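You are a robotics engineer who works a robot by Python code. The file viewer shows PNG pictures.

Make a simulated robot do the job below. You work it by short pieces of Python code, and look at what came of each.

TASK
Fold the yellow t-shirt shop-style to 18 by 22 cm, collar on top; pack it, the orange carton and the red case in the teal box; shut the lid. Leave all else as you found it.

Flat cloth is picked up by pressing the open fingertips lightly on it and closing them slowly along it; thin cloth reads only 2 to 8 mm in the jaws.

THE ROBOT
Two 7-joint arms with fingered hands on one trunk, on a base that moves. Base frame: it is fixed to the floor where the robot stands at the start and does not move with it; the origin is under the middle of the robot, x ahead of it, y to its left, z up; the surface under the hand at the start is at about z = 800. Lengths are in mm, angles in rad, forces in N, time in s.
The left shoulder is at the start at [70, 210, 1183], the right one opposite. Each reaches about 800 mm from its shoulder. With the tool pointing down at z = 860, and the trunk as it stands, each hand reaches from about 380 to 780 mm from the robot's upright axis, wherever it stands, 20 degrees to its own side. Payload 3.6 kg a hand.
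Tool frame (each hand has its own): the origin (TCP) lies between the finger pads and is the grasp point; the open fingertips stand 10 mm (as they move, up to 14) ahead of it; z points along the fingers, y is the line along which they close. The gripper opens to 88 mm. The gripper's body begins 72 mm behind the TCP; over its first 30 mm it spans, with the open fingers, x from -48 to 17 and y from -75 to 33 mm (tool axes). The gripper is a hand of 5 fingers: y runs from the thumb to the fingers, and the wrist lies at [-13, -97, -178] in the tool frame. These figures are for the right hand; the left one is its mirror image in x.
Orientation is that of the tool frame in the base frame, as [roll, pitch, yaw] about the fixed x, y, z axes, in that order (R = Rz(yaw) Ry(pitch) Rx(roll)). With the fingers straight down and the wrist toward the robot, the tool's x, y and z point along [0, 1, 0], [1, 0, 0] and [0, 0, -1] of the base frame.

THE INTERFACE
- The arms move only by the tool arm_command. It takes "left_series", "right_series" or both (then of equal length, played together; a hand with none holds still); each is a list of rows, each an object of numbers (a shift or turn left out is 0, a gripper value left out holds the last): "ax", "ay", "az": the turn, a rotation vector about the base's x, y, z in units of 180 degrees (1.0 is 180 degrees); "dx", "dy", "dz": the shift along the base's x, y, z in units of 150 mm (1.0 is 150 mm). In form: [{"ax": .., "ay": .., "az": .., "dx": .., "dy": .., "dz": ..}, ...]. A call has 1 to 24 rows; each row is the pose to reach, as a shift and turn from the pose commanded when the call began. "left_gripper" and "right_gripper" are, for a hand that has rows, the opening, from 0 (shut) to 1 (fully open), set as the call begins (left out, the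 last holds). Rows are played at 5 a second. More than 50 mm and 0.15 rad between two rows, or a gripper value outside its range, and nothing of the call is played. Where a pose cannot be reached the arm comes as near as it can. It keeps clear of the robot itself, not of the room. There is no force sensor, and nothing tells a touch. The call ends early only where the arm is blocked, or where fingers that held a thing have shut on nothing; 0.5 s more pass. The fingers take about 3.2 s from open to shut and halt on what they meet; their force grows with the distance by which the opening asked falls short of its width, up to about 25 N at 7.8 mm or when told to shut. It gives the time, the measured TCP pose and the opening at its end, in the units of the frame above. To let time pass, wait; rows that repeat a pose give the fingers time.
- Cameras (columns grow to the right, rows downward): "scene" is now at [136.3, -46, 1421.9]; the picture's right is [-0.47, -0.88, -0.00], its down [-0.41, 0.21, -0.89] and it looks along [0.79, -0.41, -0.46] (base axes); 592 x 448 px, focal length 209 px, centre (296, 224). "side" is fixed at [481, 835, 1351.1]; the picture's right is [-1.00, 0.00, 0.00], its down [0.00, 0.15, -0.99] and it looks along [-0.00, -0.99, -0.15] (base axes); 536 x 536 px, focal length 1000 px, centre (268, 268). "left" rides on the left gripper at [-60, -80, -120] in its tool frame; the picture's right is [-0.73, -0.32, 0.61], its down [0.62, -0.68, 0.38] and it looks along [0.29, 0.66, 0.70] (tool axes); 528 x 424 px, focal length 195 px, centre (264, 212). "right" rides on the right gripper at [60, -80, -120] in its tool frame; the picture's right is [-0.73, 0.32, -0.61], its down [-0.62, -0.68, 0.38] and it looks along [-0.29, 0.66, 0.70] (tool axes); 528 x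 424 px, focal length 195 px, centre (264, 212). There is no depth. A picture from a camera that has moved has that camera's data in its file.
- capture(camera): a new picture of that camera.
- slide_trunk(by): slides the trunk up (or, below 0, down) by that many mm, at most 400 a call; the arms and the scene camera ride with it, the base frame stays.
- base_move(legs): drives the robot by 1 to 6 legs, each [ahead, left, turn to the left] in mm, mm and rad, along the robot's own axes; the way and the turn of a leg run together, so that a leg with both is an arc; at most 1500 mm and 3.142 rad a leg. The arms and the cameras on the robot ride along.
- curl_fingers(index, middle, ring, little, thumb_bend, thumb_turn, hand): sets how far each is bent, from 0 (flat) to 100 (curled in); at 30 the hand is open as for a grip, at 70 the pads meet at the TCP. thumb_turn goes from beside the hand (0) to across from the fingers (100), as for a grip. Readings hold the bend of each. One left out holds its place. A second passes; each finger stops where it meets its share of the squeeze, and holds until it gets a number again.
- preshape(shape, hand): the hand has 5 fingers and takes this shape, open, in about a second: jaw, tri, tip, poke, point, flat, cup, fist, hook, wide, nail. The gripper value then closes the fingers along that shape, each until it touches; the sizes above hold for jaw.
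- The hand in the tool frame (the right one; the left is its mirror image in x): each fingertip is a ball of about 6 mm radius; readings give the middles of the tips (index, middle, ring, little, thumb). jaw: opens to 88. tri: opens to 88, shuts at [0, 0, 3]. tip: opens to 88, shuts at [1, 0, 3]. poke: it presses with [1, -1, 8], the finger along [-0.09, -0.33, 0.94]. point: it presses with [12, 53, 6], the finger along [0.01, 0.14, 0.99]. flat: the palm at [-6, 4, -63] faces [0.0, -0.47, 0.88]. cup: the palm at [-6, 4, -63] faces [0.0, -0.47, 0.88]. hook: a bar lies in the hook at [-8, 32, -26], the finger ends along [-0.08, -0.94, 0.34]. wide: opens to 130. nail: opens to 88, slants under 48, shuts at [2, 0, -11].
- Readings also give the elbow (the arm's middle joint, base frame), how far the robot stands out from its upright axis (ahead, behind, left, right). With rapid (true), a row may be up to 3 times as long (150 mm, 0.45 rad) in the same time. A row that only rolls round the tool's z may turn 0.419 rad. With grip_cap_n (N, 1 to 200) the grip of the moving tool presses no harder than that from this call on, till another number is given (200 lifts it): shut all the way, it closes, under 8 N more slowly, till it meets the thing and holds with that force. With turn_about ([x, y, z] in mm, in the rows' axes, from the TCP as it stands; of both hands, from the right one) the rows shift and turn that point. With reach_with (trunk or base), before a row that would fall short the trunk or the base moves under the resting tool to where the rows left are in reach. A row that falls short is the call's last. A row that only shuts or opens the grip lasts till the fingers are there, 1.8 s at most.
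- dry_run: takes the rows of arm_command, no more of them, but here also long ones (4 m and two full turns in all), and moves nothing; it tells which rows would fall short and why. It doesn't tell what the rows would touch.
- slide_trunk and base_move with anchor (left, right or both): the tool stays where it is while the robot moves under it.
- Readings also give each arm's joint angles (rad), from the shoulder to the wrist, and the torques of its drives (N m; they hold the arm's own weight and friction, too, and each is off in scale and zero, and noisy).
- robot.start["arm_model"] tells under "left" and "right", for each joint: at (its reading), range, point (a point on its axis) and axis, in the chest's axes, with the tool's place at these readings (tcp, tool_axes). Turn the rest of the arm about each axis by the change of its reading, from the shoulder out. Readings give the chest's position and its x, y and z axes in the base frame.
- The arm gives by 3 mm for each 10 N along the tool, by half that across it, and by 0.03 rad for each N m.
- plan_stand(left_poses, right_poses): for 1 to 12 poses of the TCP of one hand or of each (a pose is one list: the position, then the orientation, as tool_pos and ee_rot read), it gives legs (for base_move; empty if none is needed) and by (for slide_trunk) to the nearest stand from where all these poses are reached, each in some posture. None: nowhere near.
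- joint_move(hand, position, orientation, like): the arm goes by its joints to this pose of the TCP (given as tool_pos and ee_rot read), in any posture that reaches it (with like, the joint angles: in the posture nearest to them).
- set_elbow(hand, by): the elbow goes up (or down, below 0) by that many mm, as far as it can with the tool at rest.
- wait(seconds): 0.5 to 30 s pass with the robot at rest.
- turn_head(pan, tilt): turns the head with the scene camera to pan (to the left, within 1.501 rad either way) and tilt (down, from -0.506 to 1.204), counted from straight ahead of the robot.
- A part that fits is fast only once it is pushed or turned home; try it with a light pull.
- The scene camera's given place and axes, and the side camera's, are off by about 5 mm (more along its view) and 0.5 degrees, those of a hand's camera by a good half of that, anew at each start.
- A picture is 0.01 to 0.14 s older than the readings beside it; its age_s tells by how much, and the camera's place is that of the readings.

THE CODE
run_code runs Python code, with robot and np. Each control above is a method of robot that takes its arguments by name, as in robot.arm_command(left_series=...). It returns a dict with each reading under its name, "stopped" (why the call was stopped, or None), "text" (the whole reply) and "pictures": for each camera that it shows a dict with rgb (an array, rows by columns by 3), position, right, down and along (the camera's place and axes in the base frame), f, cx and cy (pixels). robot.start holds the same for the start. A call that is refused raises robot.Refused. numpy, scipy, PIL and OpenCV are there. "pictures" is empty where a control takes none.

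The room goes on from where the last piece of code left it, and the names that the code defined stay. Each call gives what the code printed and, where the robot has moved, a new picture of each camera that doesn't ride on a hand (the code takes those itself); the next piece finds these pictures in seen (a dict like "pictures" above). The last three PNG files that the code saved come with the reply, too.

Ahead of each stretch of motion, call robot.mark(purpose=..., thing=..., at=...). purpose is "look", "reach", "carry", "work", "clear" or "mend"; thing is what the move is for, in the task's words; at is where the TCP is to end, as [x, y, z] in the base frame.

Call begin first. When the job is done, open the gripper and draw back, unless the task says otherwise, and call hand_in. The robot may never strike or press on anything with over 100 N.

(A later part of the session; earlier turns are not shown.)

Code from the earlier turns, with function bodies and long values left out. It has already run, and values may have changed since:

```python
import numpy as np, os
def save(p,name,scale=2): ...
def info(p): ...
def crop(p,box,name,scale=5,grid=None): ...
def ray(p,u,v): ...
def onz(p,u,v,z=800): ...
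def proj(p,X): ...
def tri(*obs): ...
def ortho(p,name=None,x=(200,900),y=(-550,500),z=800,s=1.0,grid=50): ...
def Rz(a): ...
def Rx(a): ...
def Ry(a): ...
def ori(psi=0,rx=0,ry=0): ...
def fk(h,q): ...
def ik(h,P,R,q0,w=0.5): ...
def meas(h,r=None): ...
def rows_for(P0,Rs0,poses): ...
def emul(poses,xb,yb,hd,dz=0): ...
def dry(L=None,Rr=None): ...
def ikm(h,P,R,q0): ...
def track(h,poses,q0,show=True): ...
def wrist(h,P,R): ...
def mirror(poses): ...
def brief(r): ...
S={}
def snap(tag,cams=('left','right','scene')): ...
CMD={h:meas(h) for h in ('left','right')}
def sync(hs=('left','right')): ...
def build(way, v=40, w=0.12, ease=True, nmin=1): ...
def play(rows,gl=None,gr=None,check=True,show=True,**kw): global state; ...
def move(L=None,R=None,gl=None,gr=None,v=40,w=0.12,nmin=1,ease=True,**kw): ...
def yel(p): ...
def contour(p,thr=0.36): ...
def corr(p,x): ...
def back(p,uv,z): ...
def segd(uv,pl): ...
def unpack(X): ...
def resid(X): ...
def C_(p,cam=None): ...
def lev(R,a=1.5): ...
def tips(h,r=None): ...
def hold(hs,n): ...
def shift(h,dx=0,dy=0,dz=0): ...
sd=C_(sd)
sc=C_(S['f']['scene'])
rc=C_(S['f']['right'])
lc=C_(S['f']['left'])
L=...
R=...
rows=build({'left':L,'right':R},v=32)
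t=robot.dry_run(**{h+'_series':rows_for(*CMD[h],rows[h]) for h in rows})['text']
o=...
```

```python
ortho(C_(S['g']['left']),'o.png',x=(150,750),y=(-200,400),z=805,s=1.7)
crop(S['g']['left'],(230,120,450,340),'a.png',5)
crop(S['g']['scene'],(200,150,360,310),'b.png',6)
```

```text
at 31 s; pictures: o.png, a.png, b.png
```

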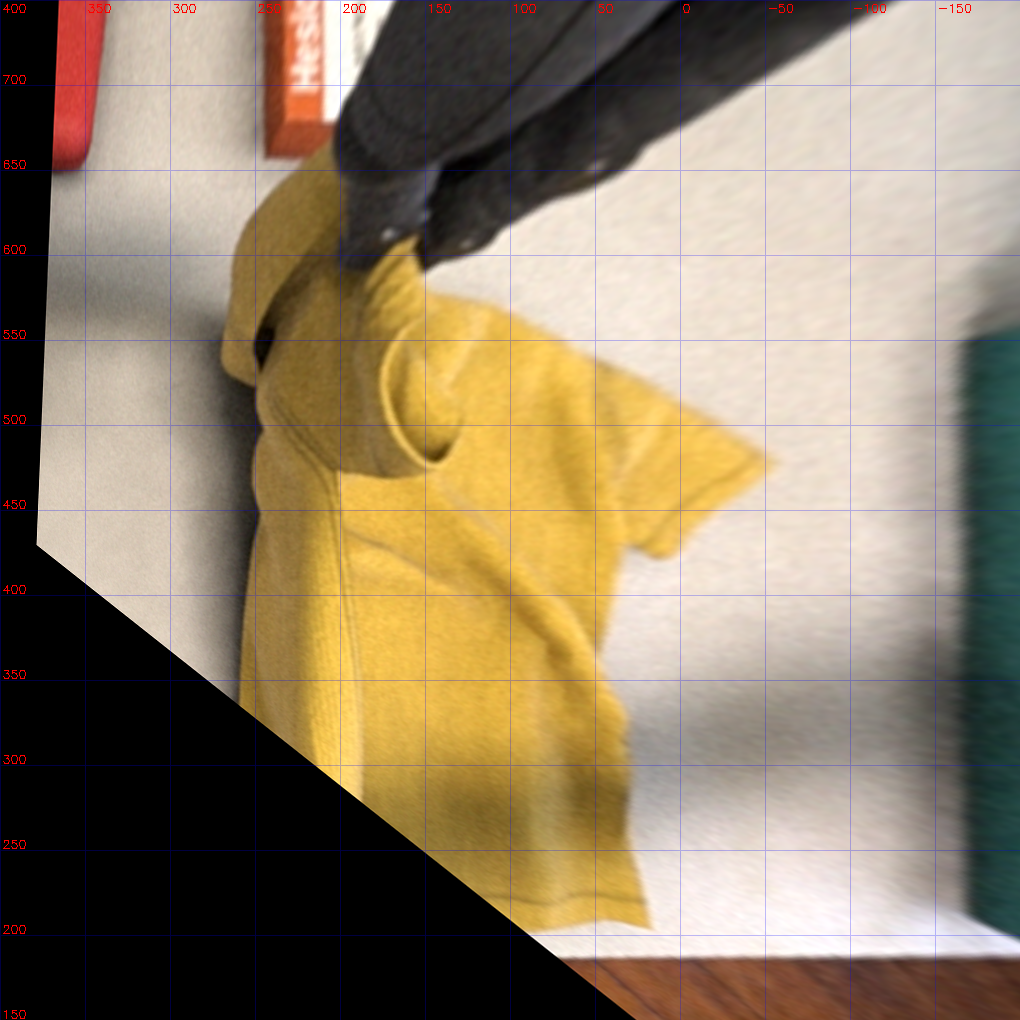

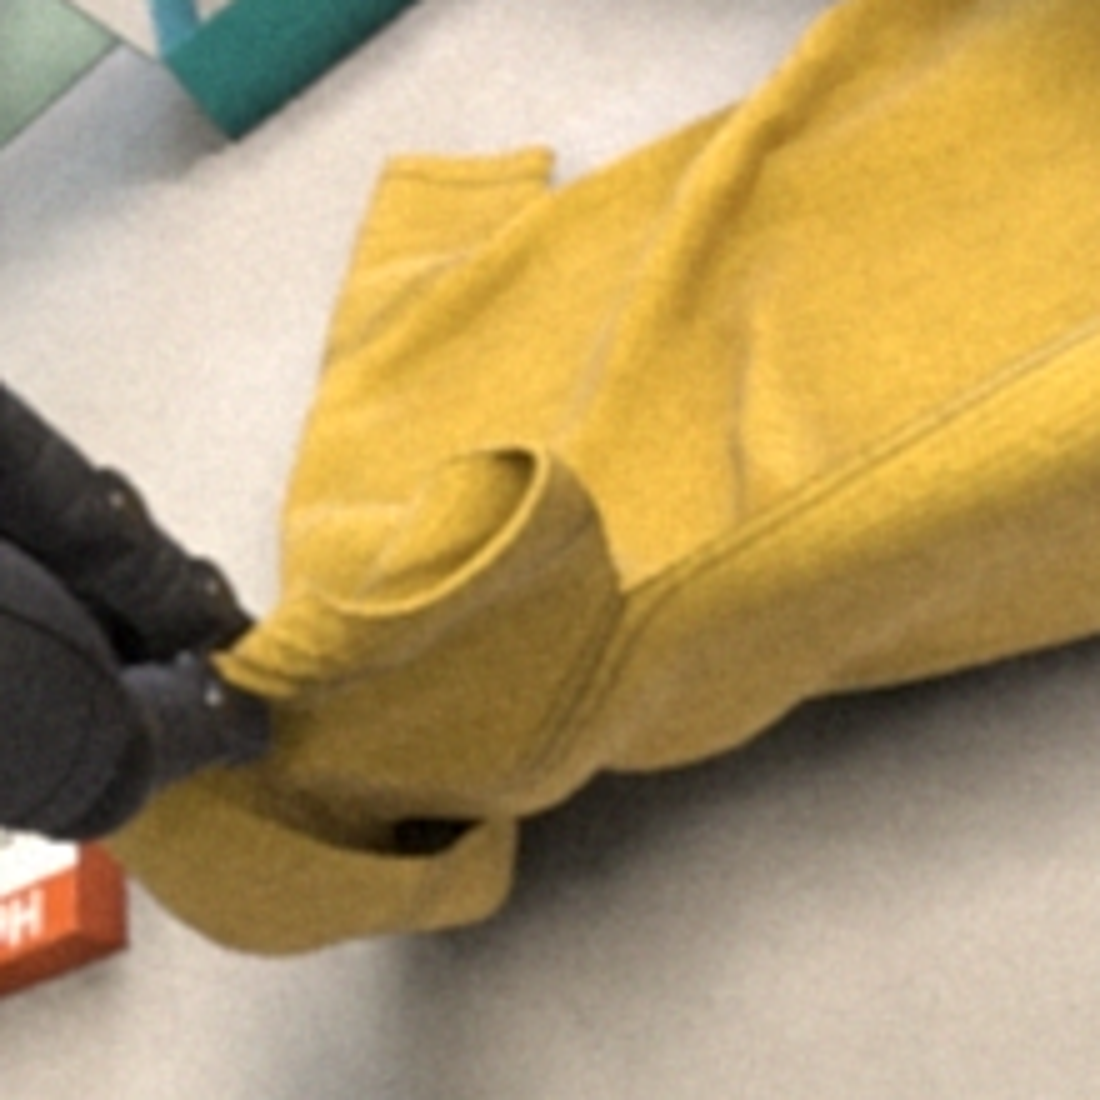

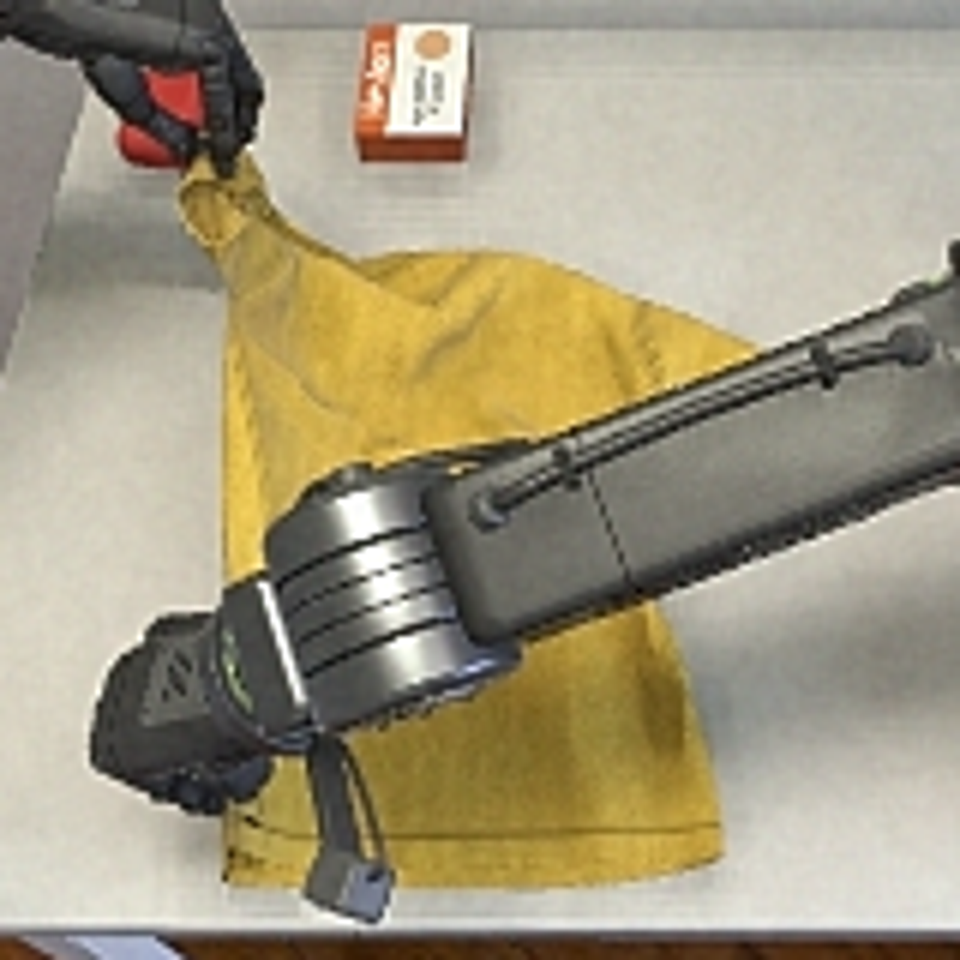

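```python
L=[([528,135,1020],ori(-82,-14)),([542,-10,1110],ori(-86,-20,-4)),([552,-108,1200],ori(-88,-28,-10)),([554,-116,1292],ori(-88,-36,-14))]
R=[([226,145,955],ori(88,2)),([233,5,1075],ori(91,10)),([242,-102,1182],ori(94,22)),([244,-116,1276],ori(95,34))]
rows=build({'left':L,'right':R},v=38); print(len(rows['left']),[round(float(np.linalg.norm(a[0]-b[0]))) for a,b in zip(rows['left'],rows['right'])])
t=robot.dry_run(**{h+'_series':rows_for(*CMD[h],rows[h]) for h in rows})['text']; print(t)
if 'every row' in t:
    robot.mark(purpose="mend",thing="yellow t-shirt",at=[554,-116,1292])
    play(rows)
    o=snap('h',('left','right','scene','side')); save(o['left'],'left.png'); save(o['right'],'right.png'); crop(o['scene'],(200,0,500,330),'scene.png',3)
```

```text
17 [308, 308, 308, 309, 309, 310, 310, 311, 311, 311, 311, 311, 311, 311, 310, 310, 310]
every row is in reach
left fingertips at the last pose, as now bent (base frame): [[547.0, -118.0, 1290.0], [563.0, -119.0, 1293.0], [575.0, -114.0, 1297.0], [586.0, -108.0, 1309.0], [555.0, -112.0, 1287.0]]
right fingertips at the last pose, as now bent (base frame): [[238.0, -114.0, 1274.0], [255.0, -112.0, 1274.0], [267.0, -116.0, 1276.0], [280.0, -119.0, 1286.0], [246.0, -122.0, 1269.0]]
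t 36.3 stopped None base [-64.2, 85.3, -0.086] chest [-61.3, 84.3, 1212.1]
  left [552.8, -114.4, 1292.7] [2.504, -0.221, 0.033] open 0.0 q [1.712, -0.007, -1.073, 0.689, 2.122, -0.99, -1.033] tq [18.57, 1.22, 3.83, 2.03, 0.43, 0.47, 0.19]
  right [243.9, -116.2, 1276.5] [2.554, 0.051, -3.071] open 0.0 q [1.829, 1.386, -1.293, 2.065, 2.854, -1.211, -0.967] tq [6.16, -1.56, 5.23, -1.47, 0.64, 0.33, 0.01]
at 37 s; pictures: scene, side, left.png, right.png, scene.png
```

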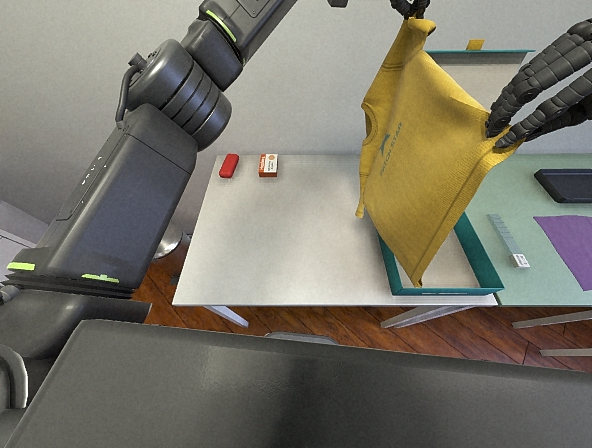

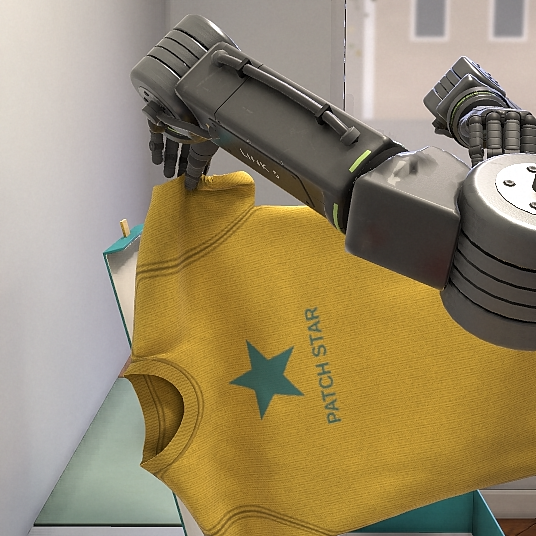

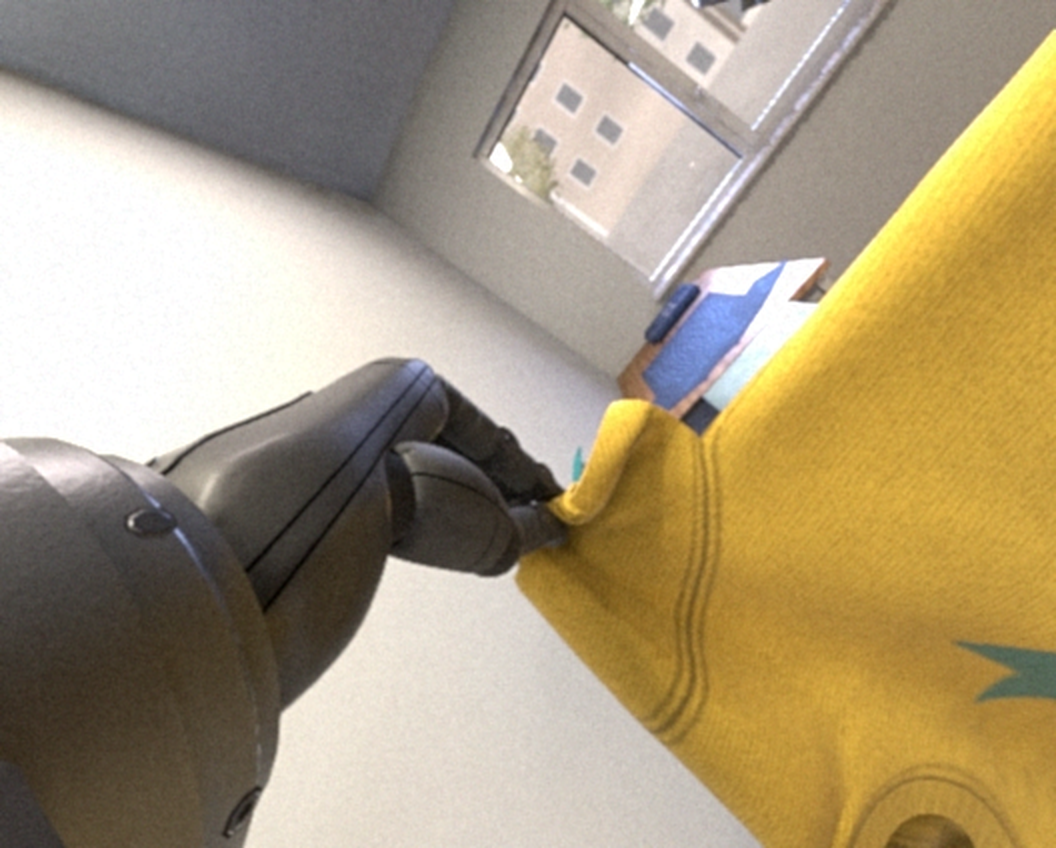

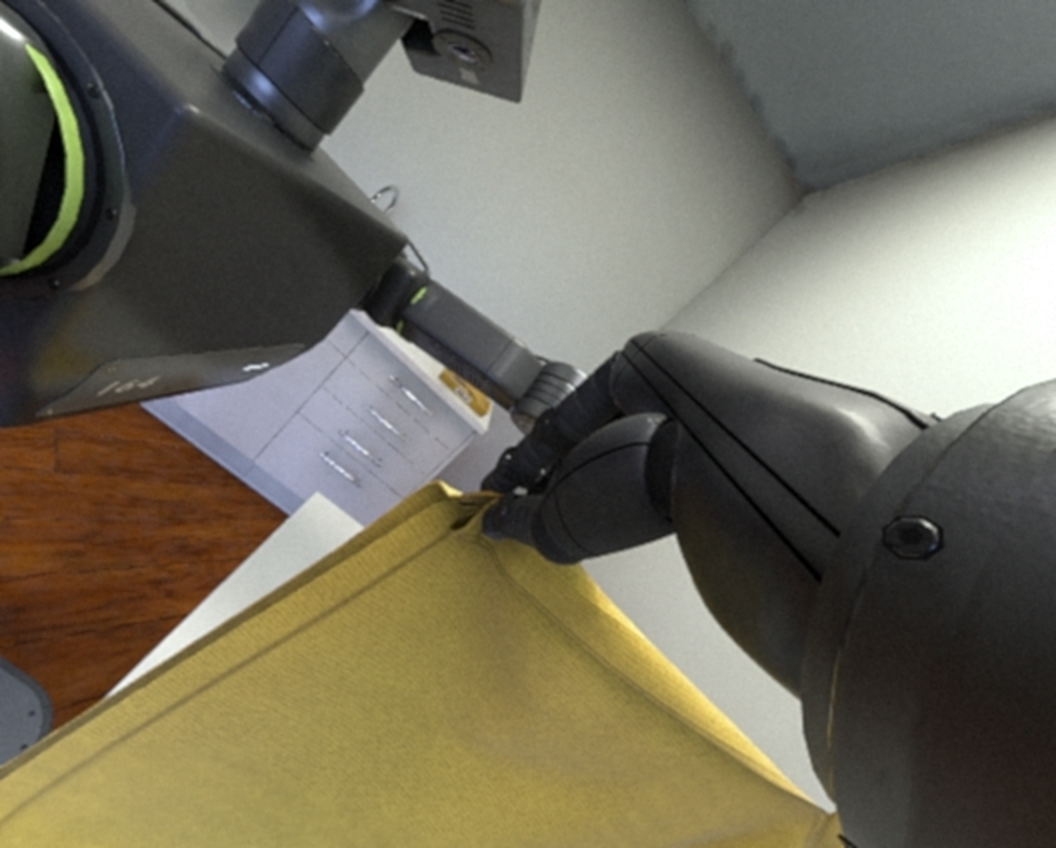

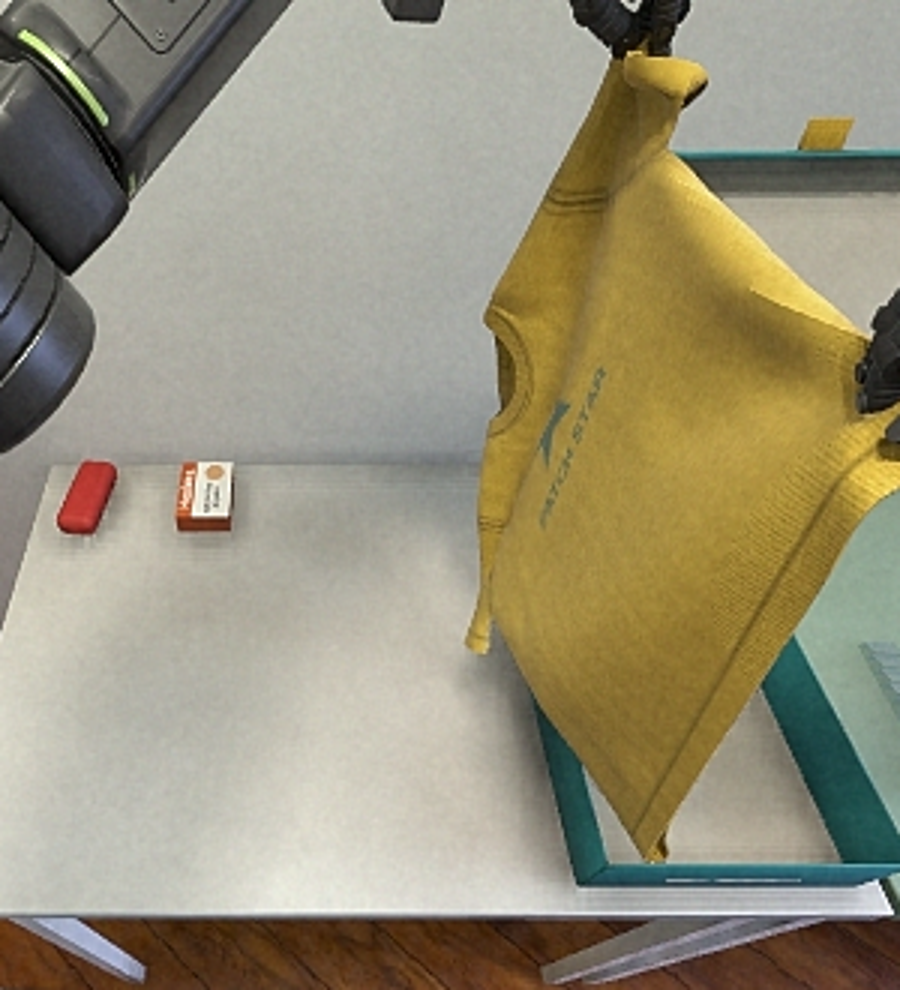

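```python
sd=C_(S['h']['side']); sc=C_(S['h']['scene'])
print('collar up',tri((sd,121,376),(sc,200+486/3,318/3)))
print('collar low',tri((sd,139,465),(sc,200+488/3,432/3)))
print('star',tri((sd,265,379),(sc,200+553/3,425/3)))
print('shoulder seam up',tri((sd,135,273),(sc,200+546/3,195/3)))
print('shoulder seam low',tri((sd,204,530),(sc,200+478/3,524/3)))
print('armpit up',tri((sd,254,207),(sc,200+668/3,150/3)))
for z in (800,820,840): print('tip',onz(sc,200+475/3,650/3,z).round(),'hem',onz(sc,200+652/3,860/3,z+140).round())
crop(S['h']['scene'],(335,150,405,240),'a.png',10)
```

```text
collar up (array([ 616.2,  -80.5, 1105.8]), [2.4, 2.4])
collar low (array([ 602.1, -107.7, 1005.5]), [6.9, 6.9])
star (array([ 482.1, -113.4, 1095. ]), [1.8, 1.8])
shoulder seam up (array([ 604.1,  -97.8, 1200.9]), [1.7, 1.7])
shoulder seam low (array([ 538.8, -103.9,  941.4]), [6.4, 6.4])
armpit up (array([ 493.6, -121.2, 1262. ]), [0.4, 0.4])
tip [ 471. -123.  800.] hem [ 190. -175.  940.]
tip [ 457. -116.  820.] hem [ 184. -164.  960.]
tip [ 444. -109.  840.] hem [ 178. -153.  980.]
at 37 s; pictures: a.png
```

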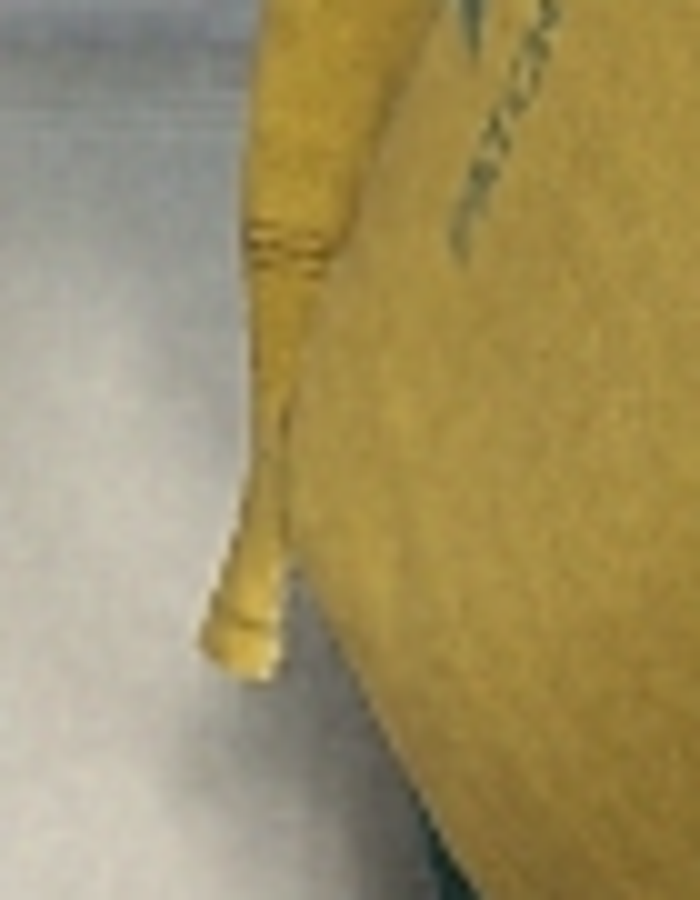

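```python
L=[([553,-104,1264],ori(-89,-35,-13)),([551,-56,1233],ori(-90,-33,-11)),([546,22,1162],ori(-92,-27,-7)),([541,102,1090],ori(-94,-20,-3)),([535,205,992],ori(-94,-12,0))]
R=[([243,-104,1248],ori(95,31)),([241,-57,1217],ori(94,27)),([236,20,1146],ori(92,18)),([231,98,1074],ori(90,10)),([225,198,976],ori(87,3))]
rows=build({'left':L,'right':R},v=28); print(len(rows['left']))
t=robot.dry_run(**{h+'_series':rows_for(*CMD[h],rows[h]) for h in rows})['text']; print(t[:300])
if 'every row' in t:
    robot.mark(purpose="mend",thing="yellow t-shirt",at=[535,205,992])
    play(rows)
    o=snap('i',('left','right','scene')); save(o['left'],'left.png'); crop(o['scene'],(200,130,380,310),'b.png',6); ortho(C_(o['left']),'o.png',x=(150,750),y=(-200,400),z=805,s=1.5)
```

```text
17
every row is in reach
left fingertips at the last pose, as now bent (base frame): [[527.0, 204.0, 990.0], [543.0, 202.0, 990.0], [557.0, 205.0, 992.0], [569.0, 206.0, 1003.0], [535.0, 212.0, 990.0]]
right fingertips at the last pose, as now bent (base frame): [[219.0, 199.0, 973.0], [236.0, 198.0, 9
t 42.0 stopped None base [-64.2, 85.3, -0.086] chest [-60.7, 86.8, 1213.9]
  left [533.5, 205.7, 992.6] [2.934, -0.012, -0.069] open 0.0 q [1.244, 0.709, -1.194, 1.161, 2.077, -1.283, -1.264] tq [17.19, 2.02, 5.81, 2.12, 0.5, 0.24, 0.24]
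  right [225.1, 198.0, 975.9] [3.091, -0.004, 3.086] open 0.0 q [1.735, 0.152, -1.925, 2.159, 1.08, -0.593, 0.675] tq [10.06, 0.96, 5.89, 0.53, -0.1, 0.51, 0.06]
at 42 s; pictures: scene, side, left.png, b.png, o.png
```

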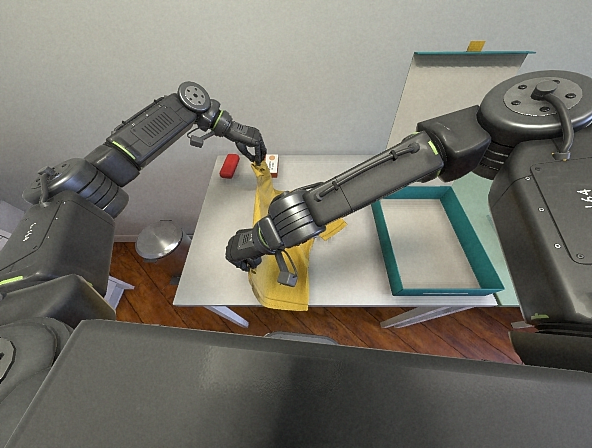

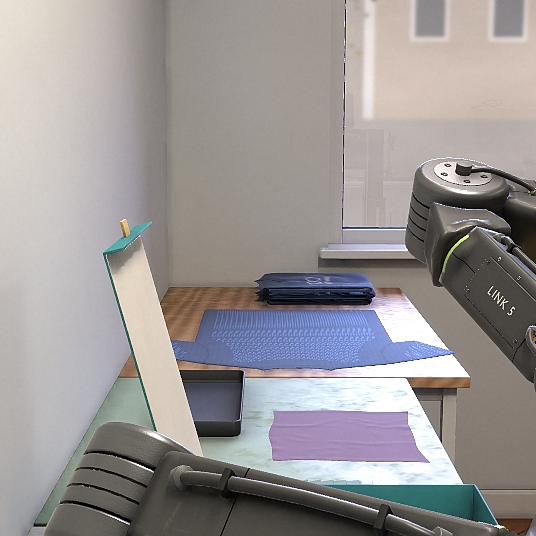

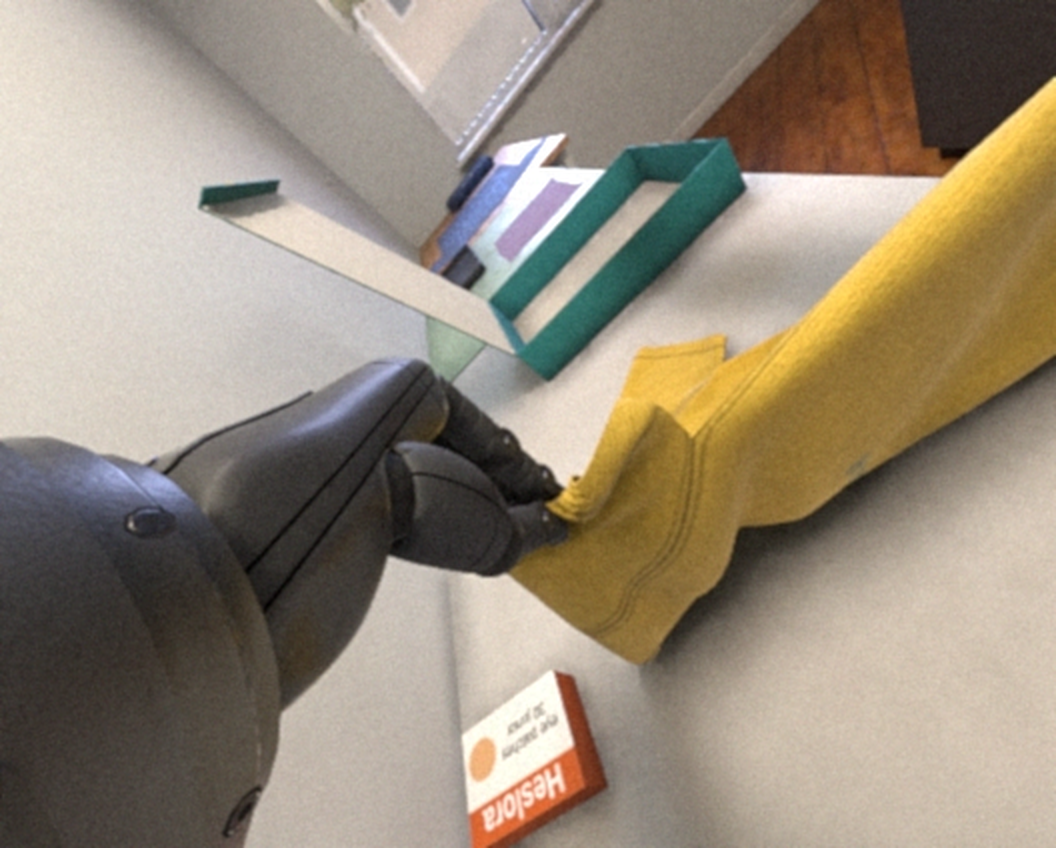

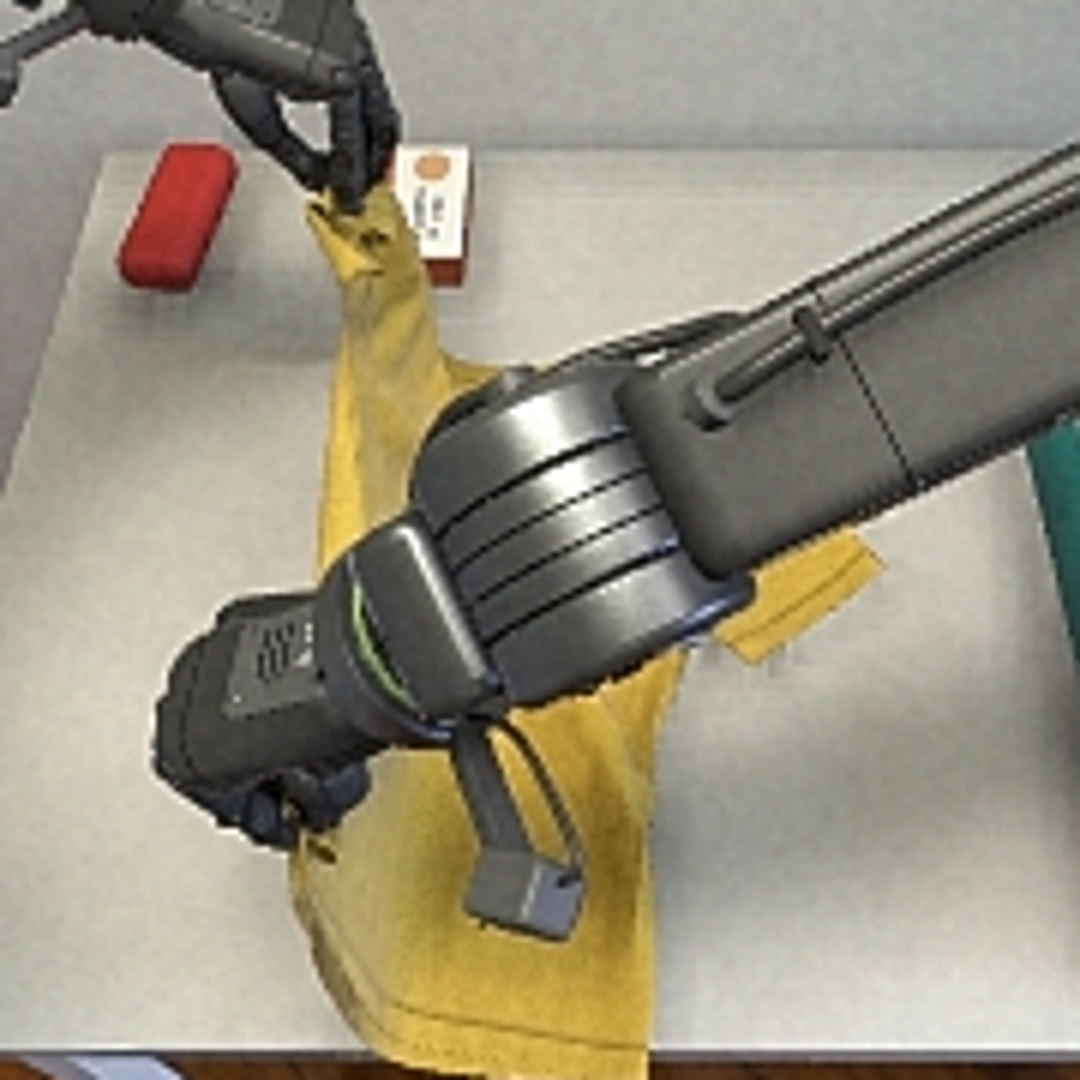

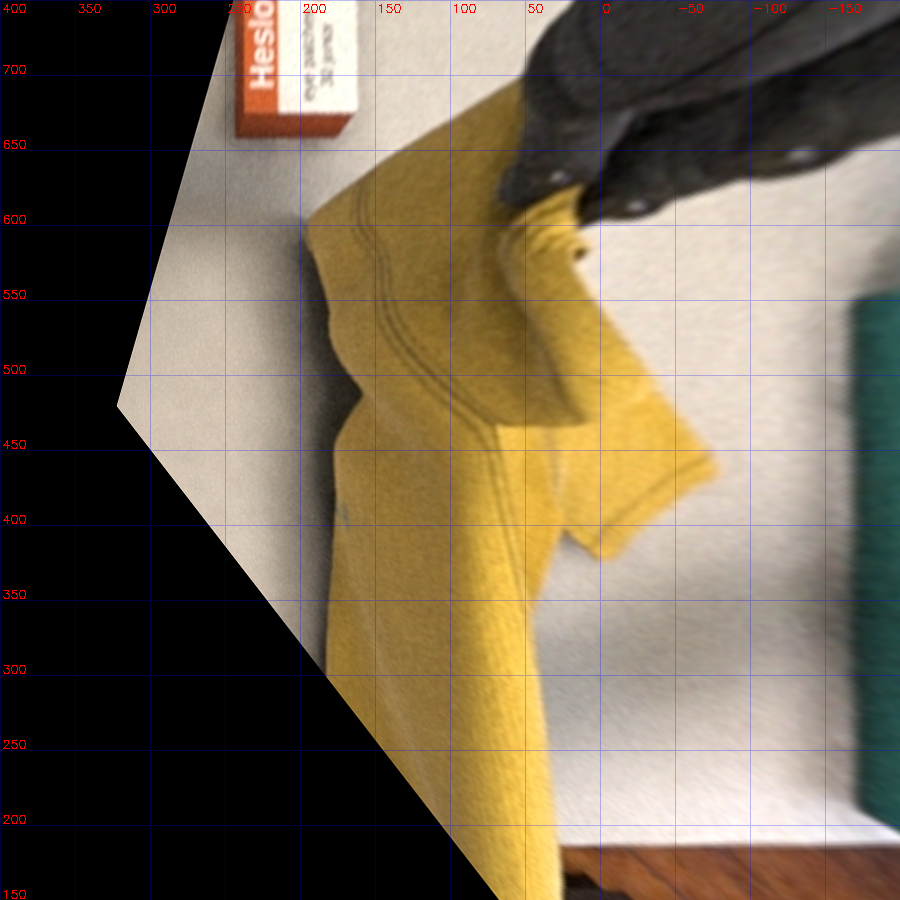

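```python
L=[([534,290,950],ori(-90,-10)),([530,362,920],ori(-85,-10))]
R=[([226,255,910],ori(86,2)),([229,298,858],ori(84,0))]
rows=build({'left':L,'right':R},v=25); print(len(rows['left']),[round(float(np.linalg.norm(a[0]-b[0]))) for a,b in zip(rows['left'],rows['right'])])
t=robot.dry_run(**{h+'_series':rows_for(*CMD[h],rows[h]) for h in rows})['text']; print(t[:300])
if 'every row' in t:
    robot.mark(purpose="work",thing="yellow t-shirt",at=[530,362,920])
    play(rows)
    o=snap('j',('left','right','scene')); save(o['left'],'left.png'); crop(o['scene'],(180,140,360,320),'b.png',6); ortho(C_(o['left']),'o.png',x=(150,750),y=(-150,450),z=805,s=1.5)
```

```text
8 [311, 311, 312, 312, 313, 313, 314, 314]
every row is in reach
left fingertips at the last pose, as now bent (base frame): [[523.0, 361.0, 918.0], [539.0, 361.0, 917.0], [551.0, 366.0, 919.0], [564.0, 368.0, 930.0], [529.0, 369.0, 918.0]]
right fingertips at the last pose, as now bent (base frame): [[223.0, 300.0, 855.0], [240.0, 298.0, 85
t 44.5 stopped None base [-64.2, 85.3, -0.086] chest [-61.0, 88.2, 1212.9]
  left [528.5, 363.3, 920.8] [2.965, 0.015, 0.084] open 0.0 q [1.126, 0.885, -1.194, 0.941, 2.164, -1.34, -1.536] tq [14.73, 5.33, 5.15, 1.86, 0.54, 0.18, 0.24]
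  right [229.1, 298.1, 858.3] [-3.138, 0.002, 3.035] open 0.0 q [1.239, -0.148, -1.876, 1.674, 0.901, -0.778, 0.513] tq [9.53, -2.05, 5.96, 2.36, -0.04, 0.51, 0.07]
at 45 s; pictures: scene, side, left.png, b.png, o.png
```

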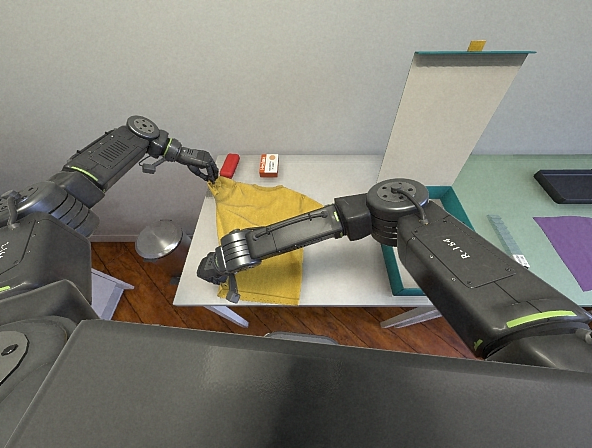

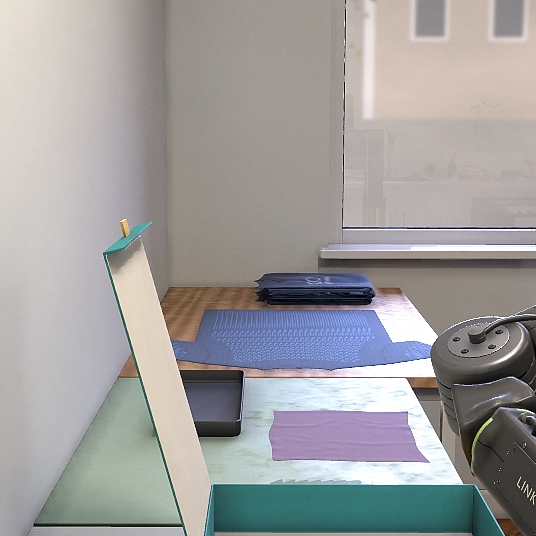

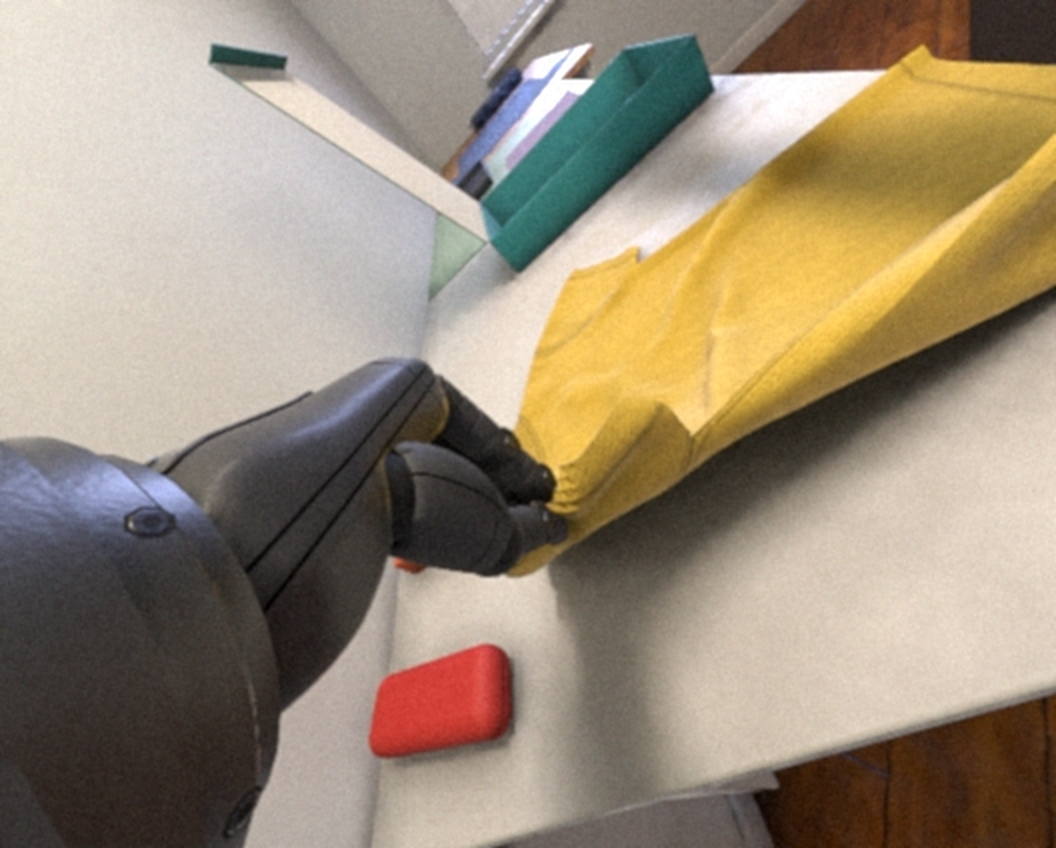

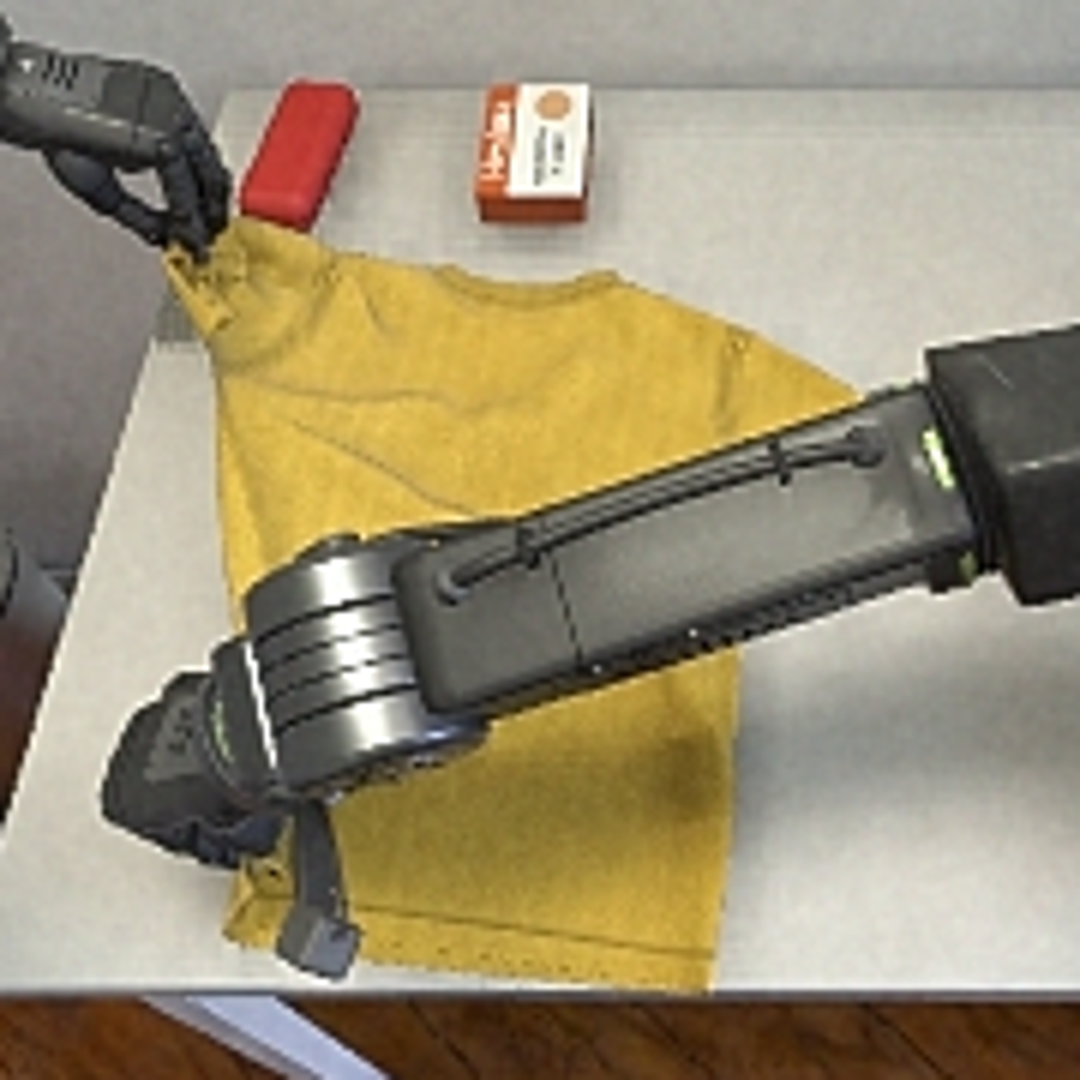

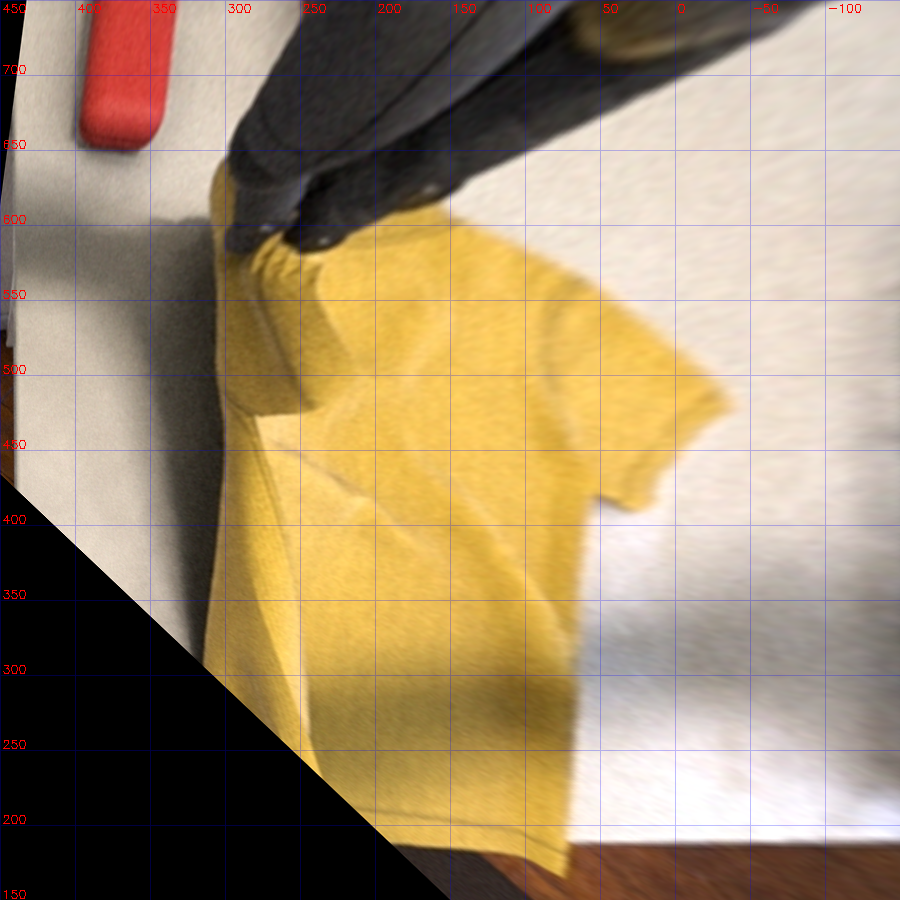

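```python
sc=C_(S['j']['scene']); lc=C_(S['j']['left'])
ortho(sc,'o.png',x=(150,750),y=(-150,450),z=804,s=1.7)
for n,(u,v) in dict(collarL=(447,266),collarR=(608,271),hemR=(710,992),sideR=(742,660)).items(): print(n,onz(sc,180+u/6,140+v/6,804).round())
print('hemR',tri((sc,180+710/6,140+992/6),(lc,461,22.5)))
save(S['j']['right'],'right.png')
```

```text
collarL [618. 258. 804.]
collarR [615. 155. 804.]
hemR [176.  88. 804.]
sideR [342.  72. 804.]
hemR (array([175.1,  87.8, 812.4]), [0.7, 0.7])
at 45 s; pictures: o.png, right.png
```

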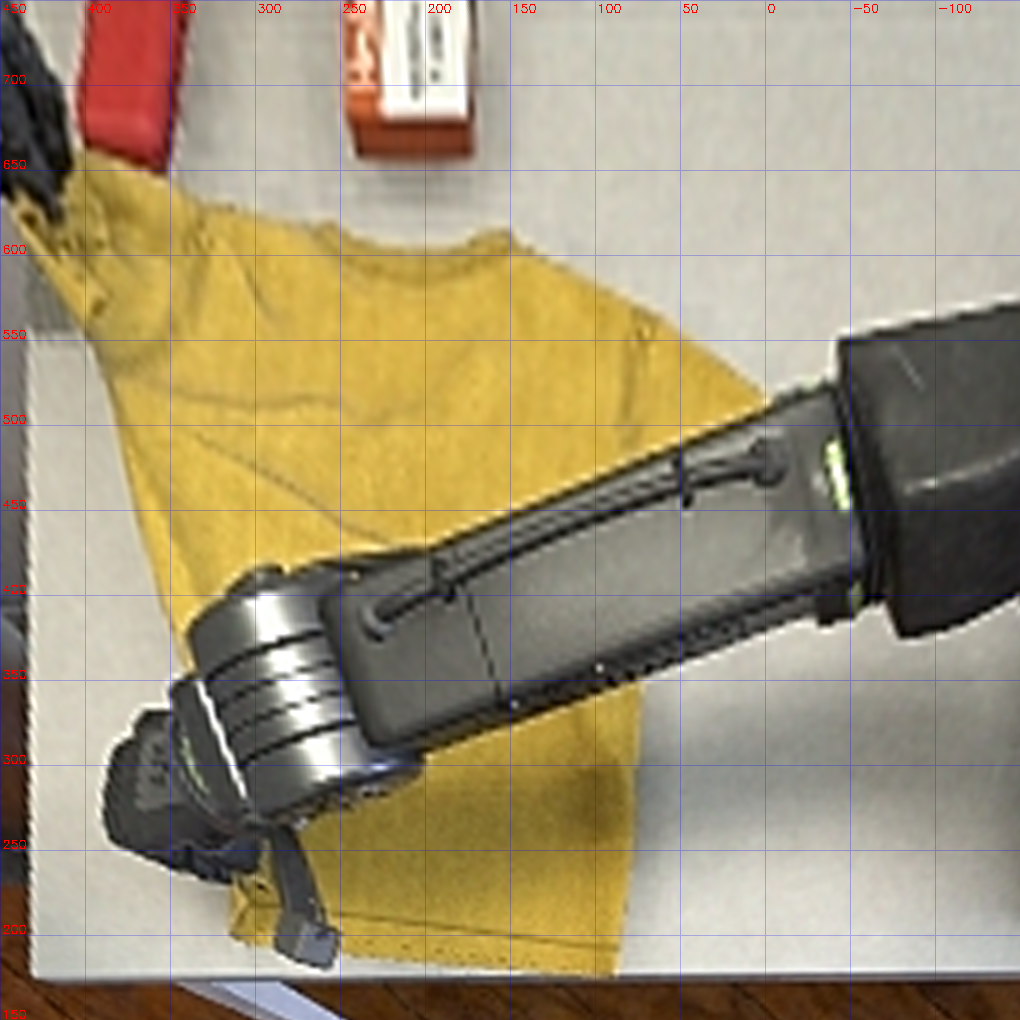

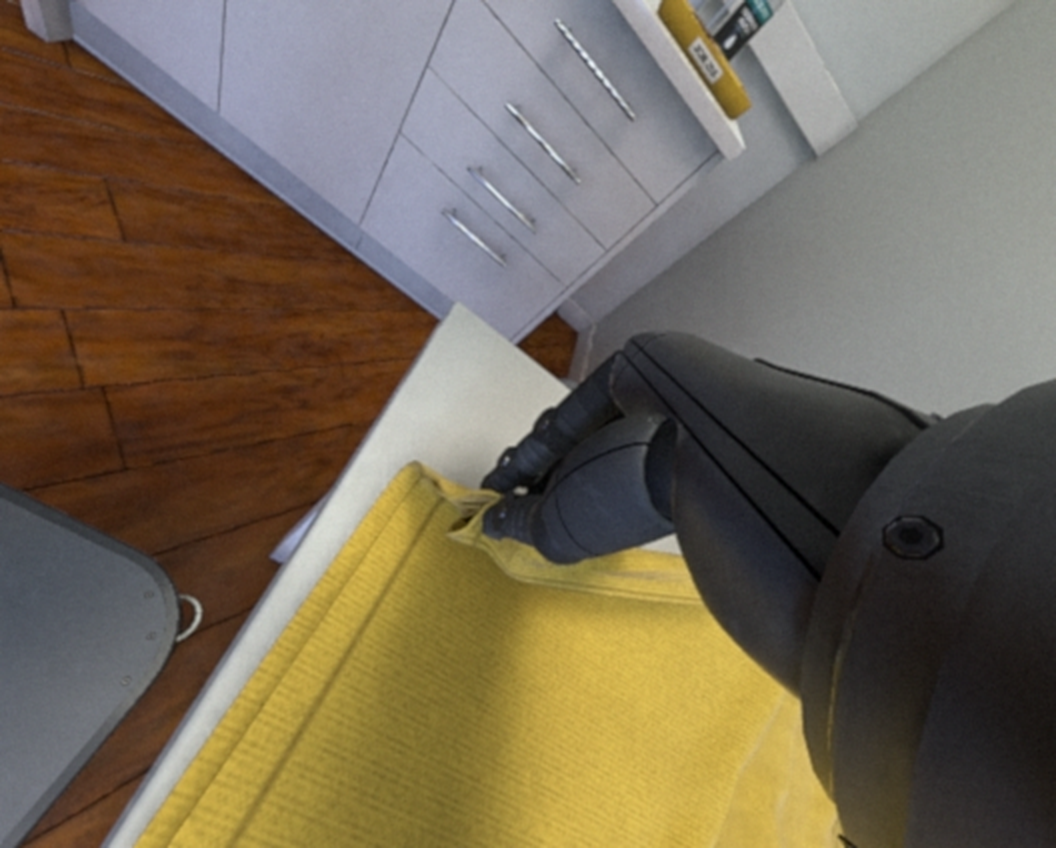

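```python
L=[([526,308,926],ori(-86,-2)),([519,245,903],ori(-88,8)),([513,196,858],ori(-88,16)),([512,192,832],ori(-88,20))]
R=[([227,312,856],ori(84,6)),([224,314,846],ori(84,12)),([222,310,835],ori(84,18)),([221,309,826],ori(84,22))]
rows=build({'left':L,'right':R},v=24); print(len(rows['left']),[round(float(np.linalg.norm(a[0]-b[0]))) for a,b in zip(rows['left'],rows['right'])])
t=robot.dry_run(**{h+'_series':rows_for(*CMD[h],rows[h]) for h in rows})['text']; print(t[:300])
if 'every row' in t:
    robot.mark(purpose="work",thing="yellow t-shirt",at=[512,192,832])
    play(rows)
    o=snap('k',('left','right','scene')); save(o['left'],'left.png'); save(o['right'],'right.png'); ortho(C_(o['scene']),'o.png',x=(150,750),y=(-150,450),z=808,s=1.5)
```

```text
10 [311, 308, 307, 307, 307, 309, 311, 313, 314, 314]
every row is in reach
left fingertips at the last pose, as now bent (base frame): [[505.0, 193.0, 830.0], [521.0, 193.0, 829.0], [534.0, 195.0, 833.0], [547.0, 191.0, 843.0], [511.0, 199.0, 833.0]]
right fingertips at the last pose, as now bent (base frame): [[215.0, 312.0, 824.0], [232.0, 310.0, 82
t 47.0 stopped None base [-64.2, 85.3, -0.086] chest [-61.1, 86.9, 1212.5]
  left [510.2, 192.8, 833.6] [-2.798, -0.012, 0.036] open 0.0 q [1.204, 0.536, -1.525, 1.192, 1.548, -1.103, -0.85] tq [16.4, 1.1, 5.26, 1.7, 0.15, 0.15, 0.23]
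  right [220.7, 308.1, 825.8] [2.768, -0.042, 3.041] open 0.0 q [0.84, 0.054, -1.731, 1.662, 0.585, -0.469, 0.323] tq [7.83, -3.14, 4.88, 3.79, -0.07, 0.77, -0.01]
at 48 s; pictures: scene, side, left.png, right.png, o.png
```

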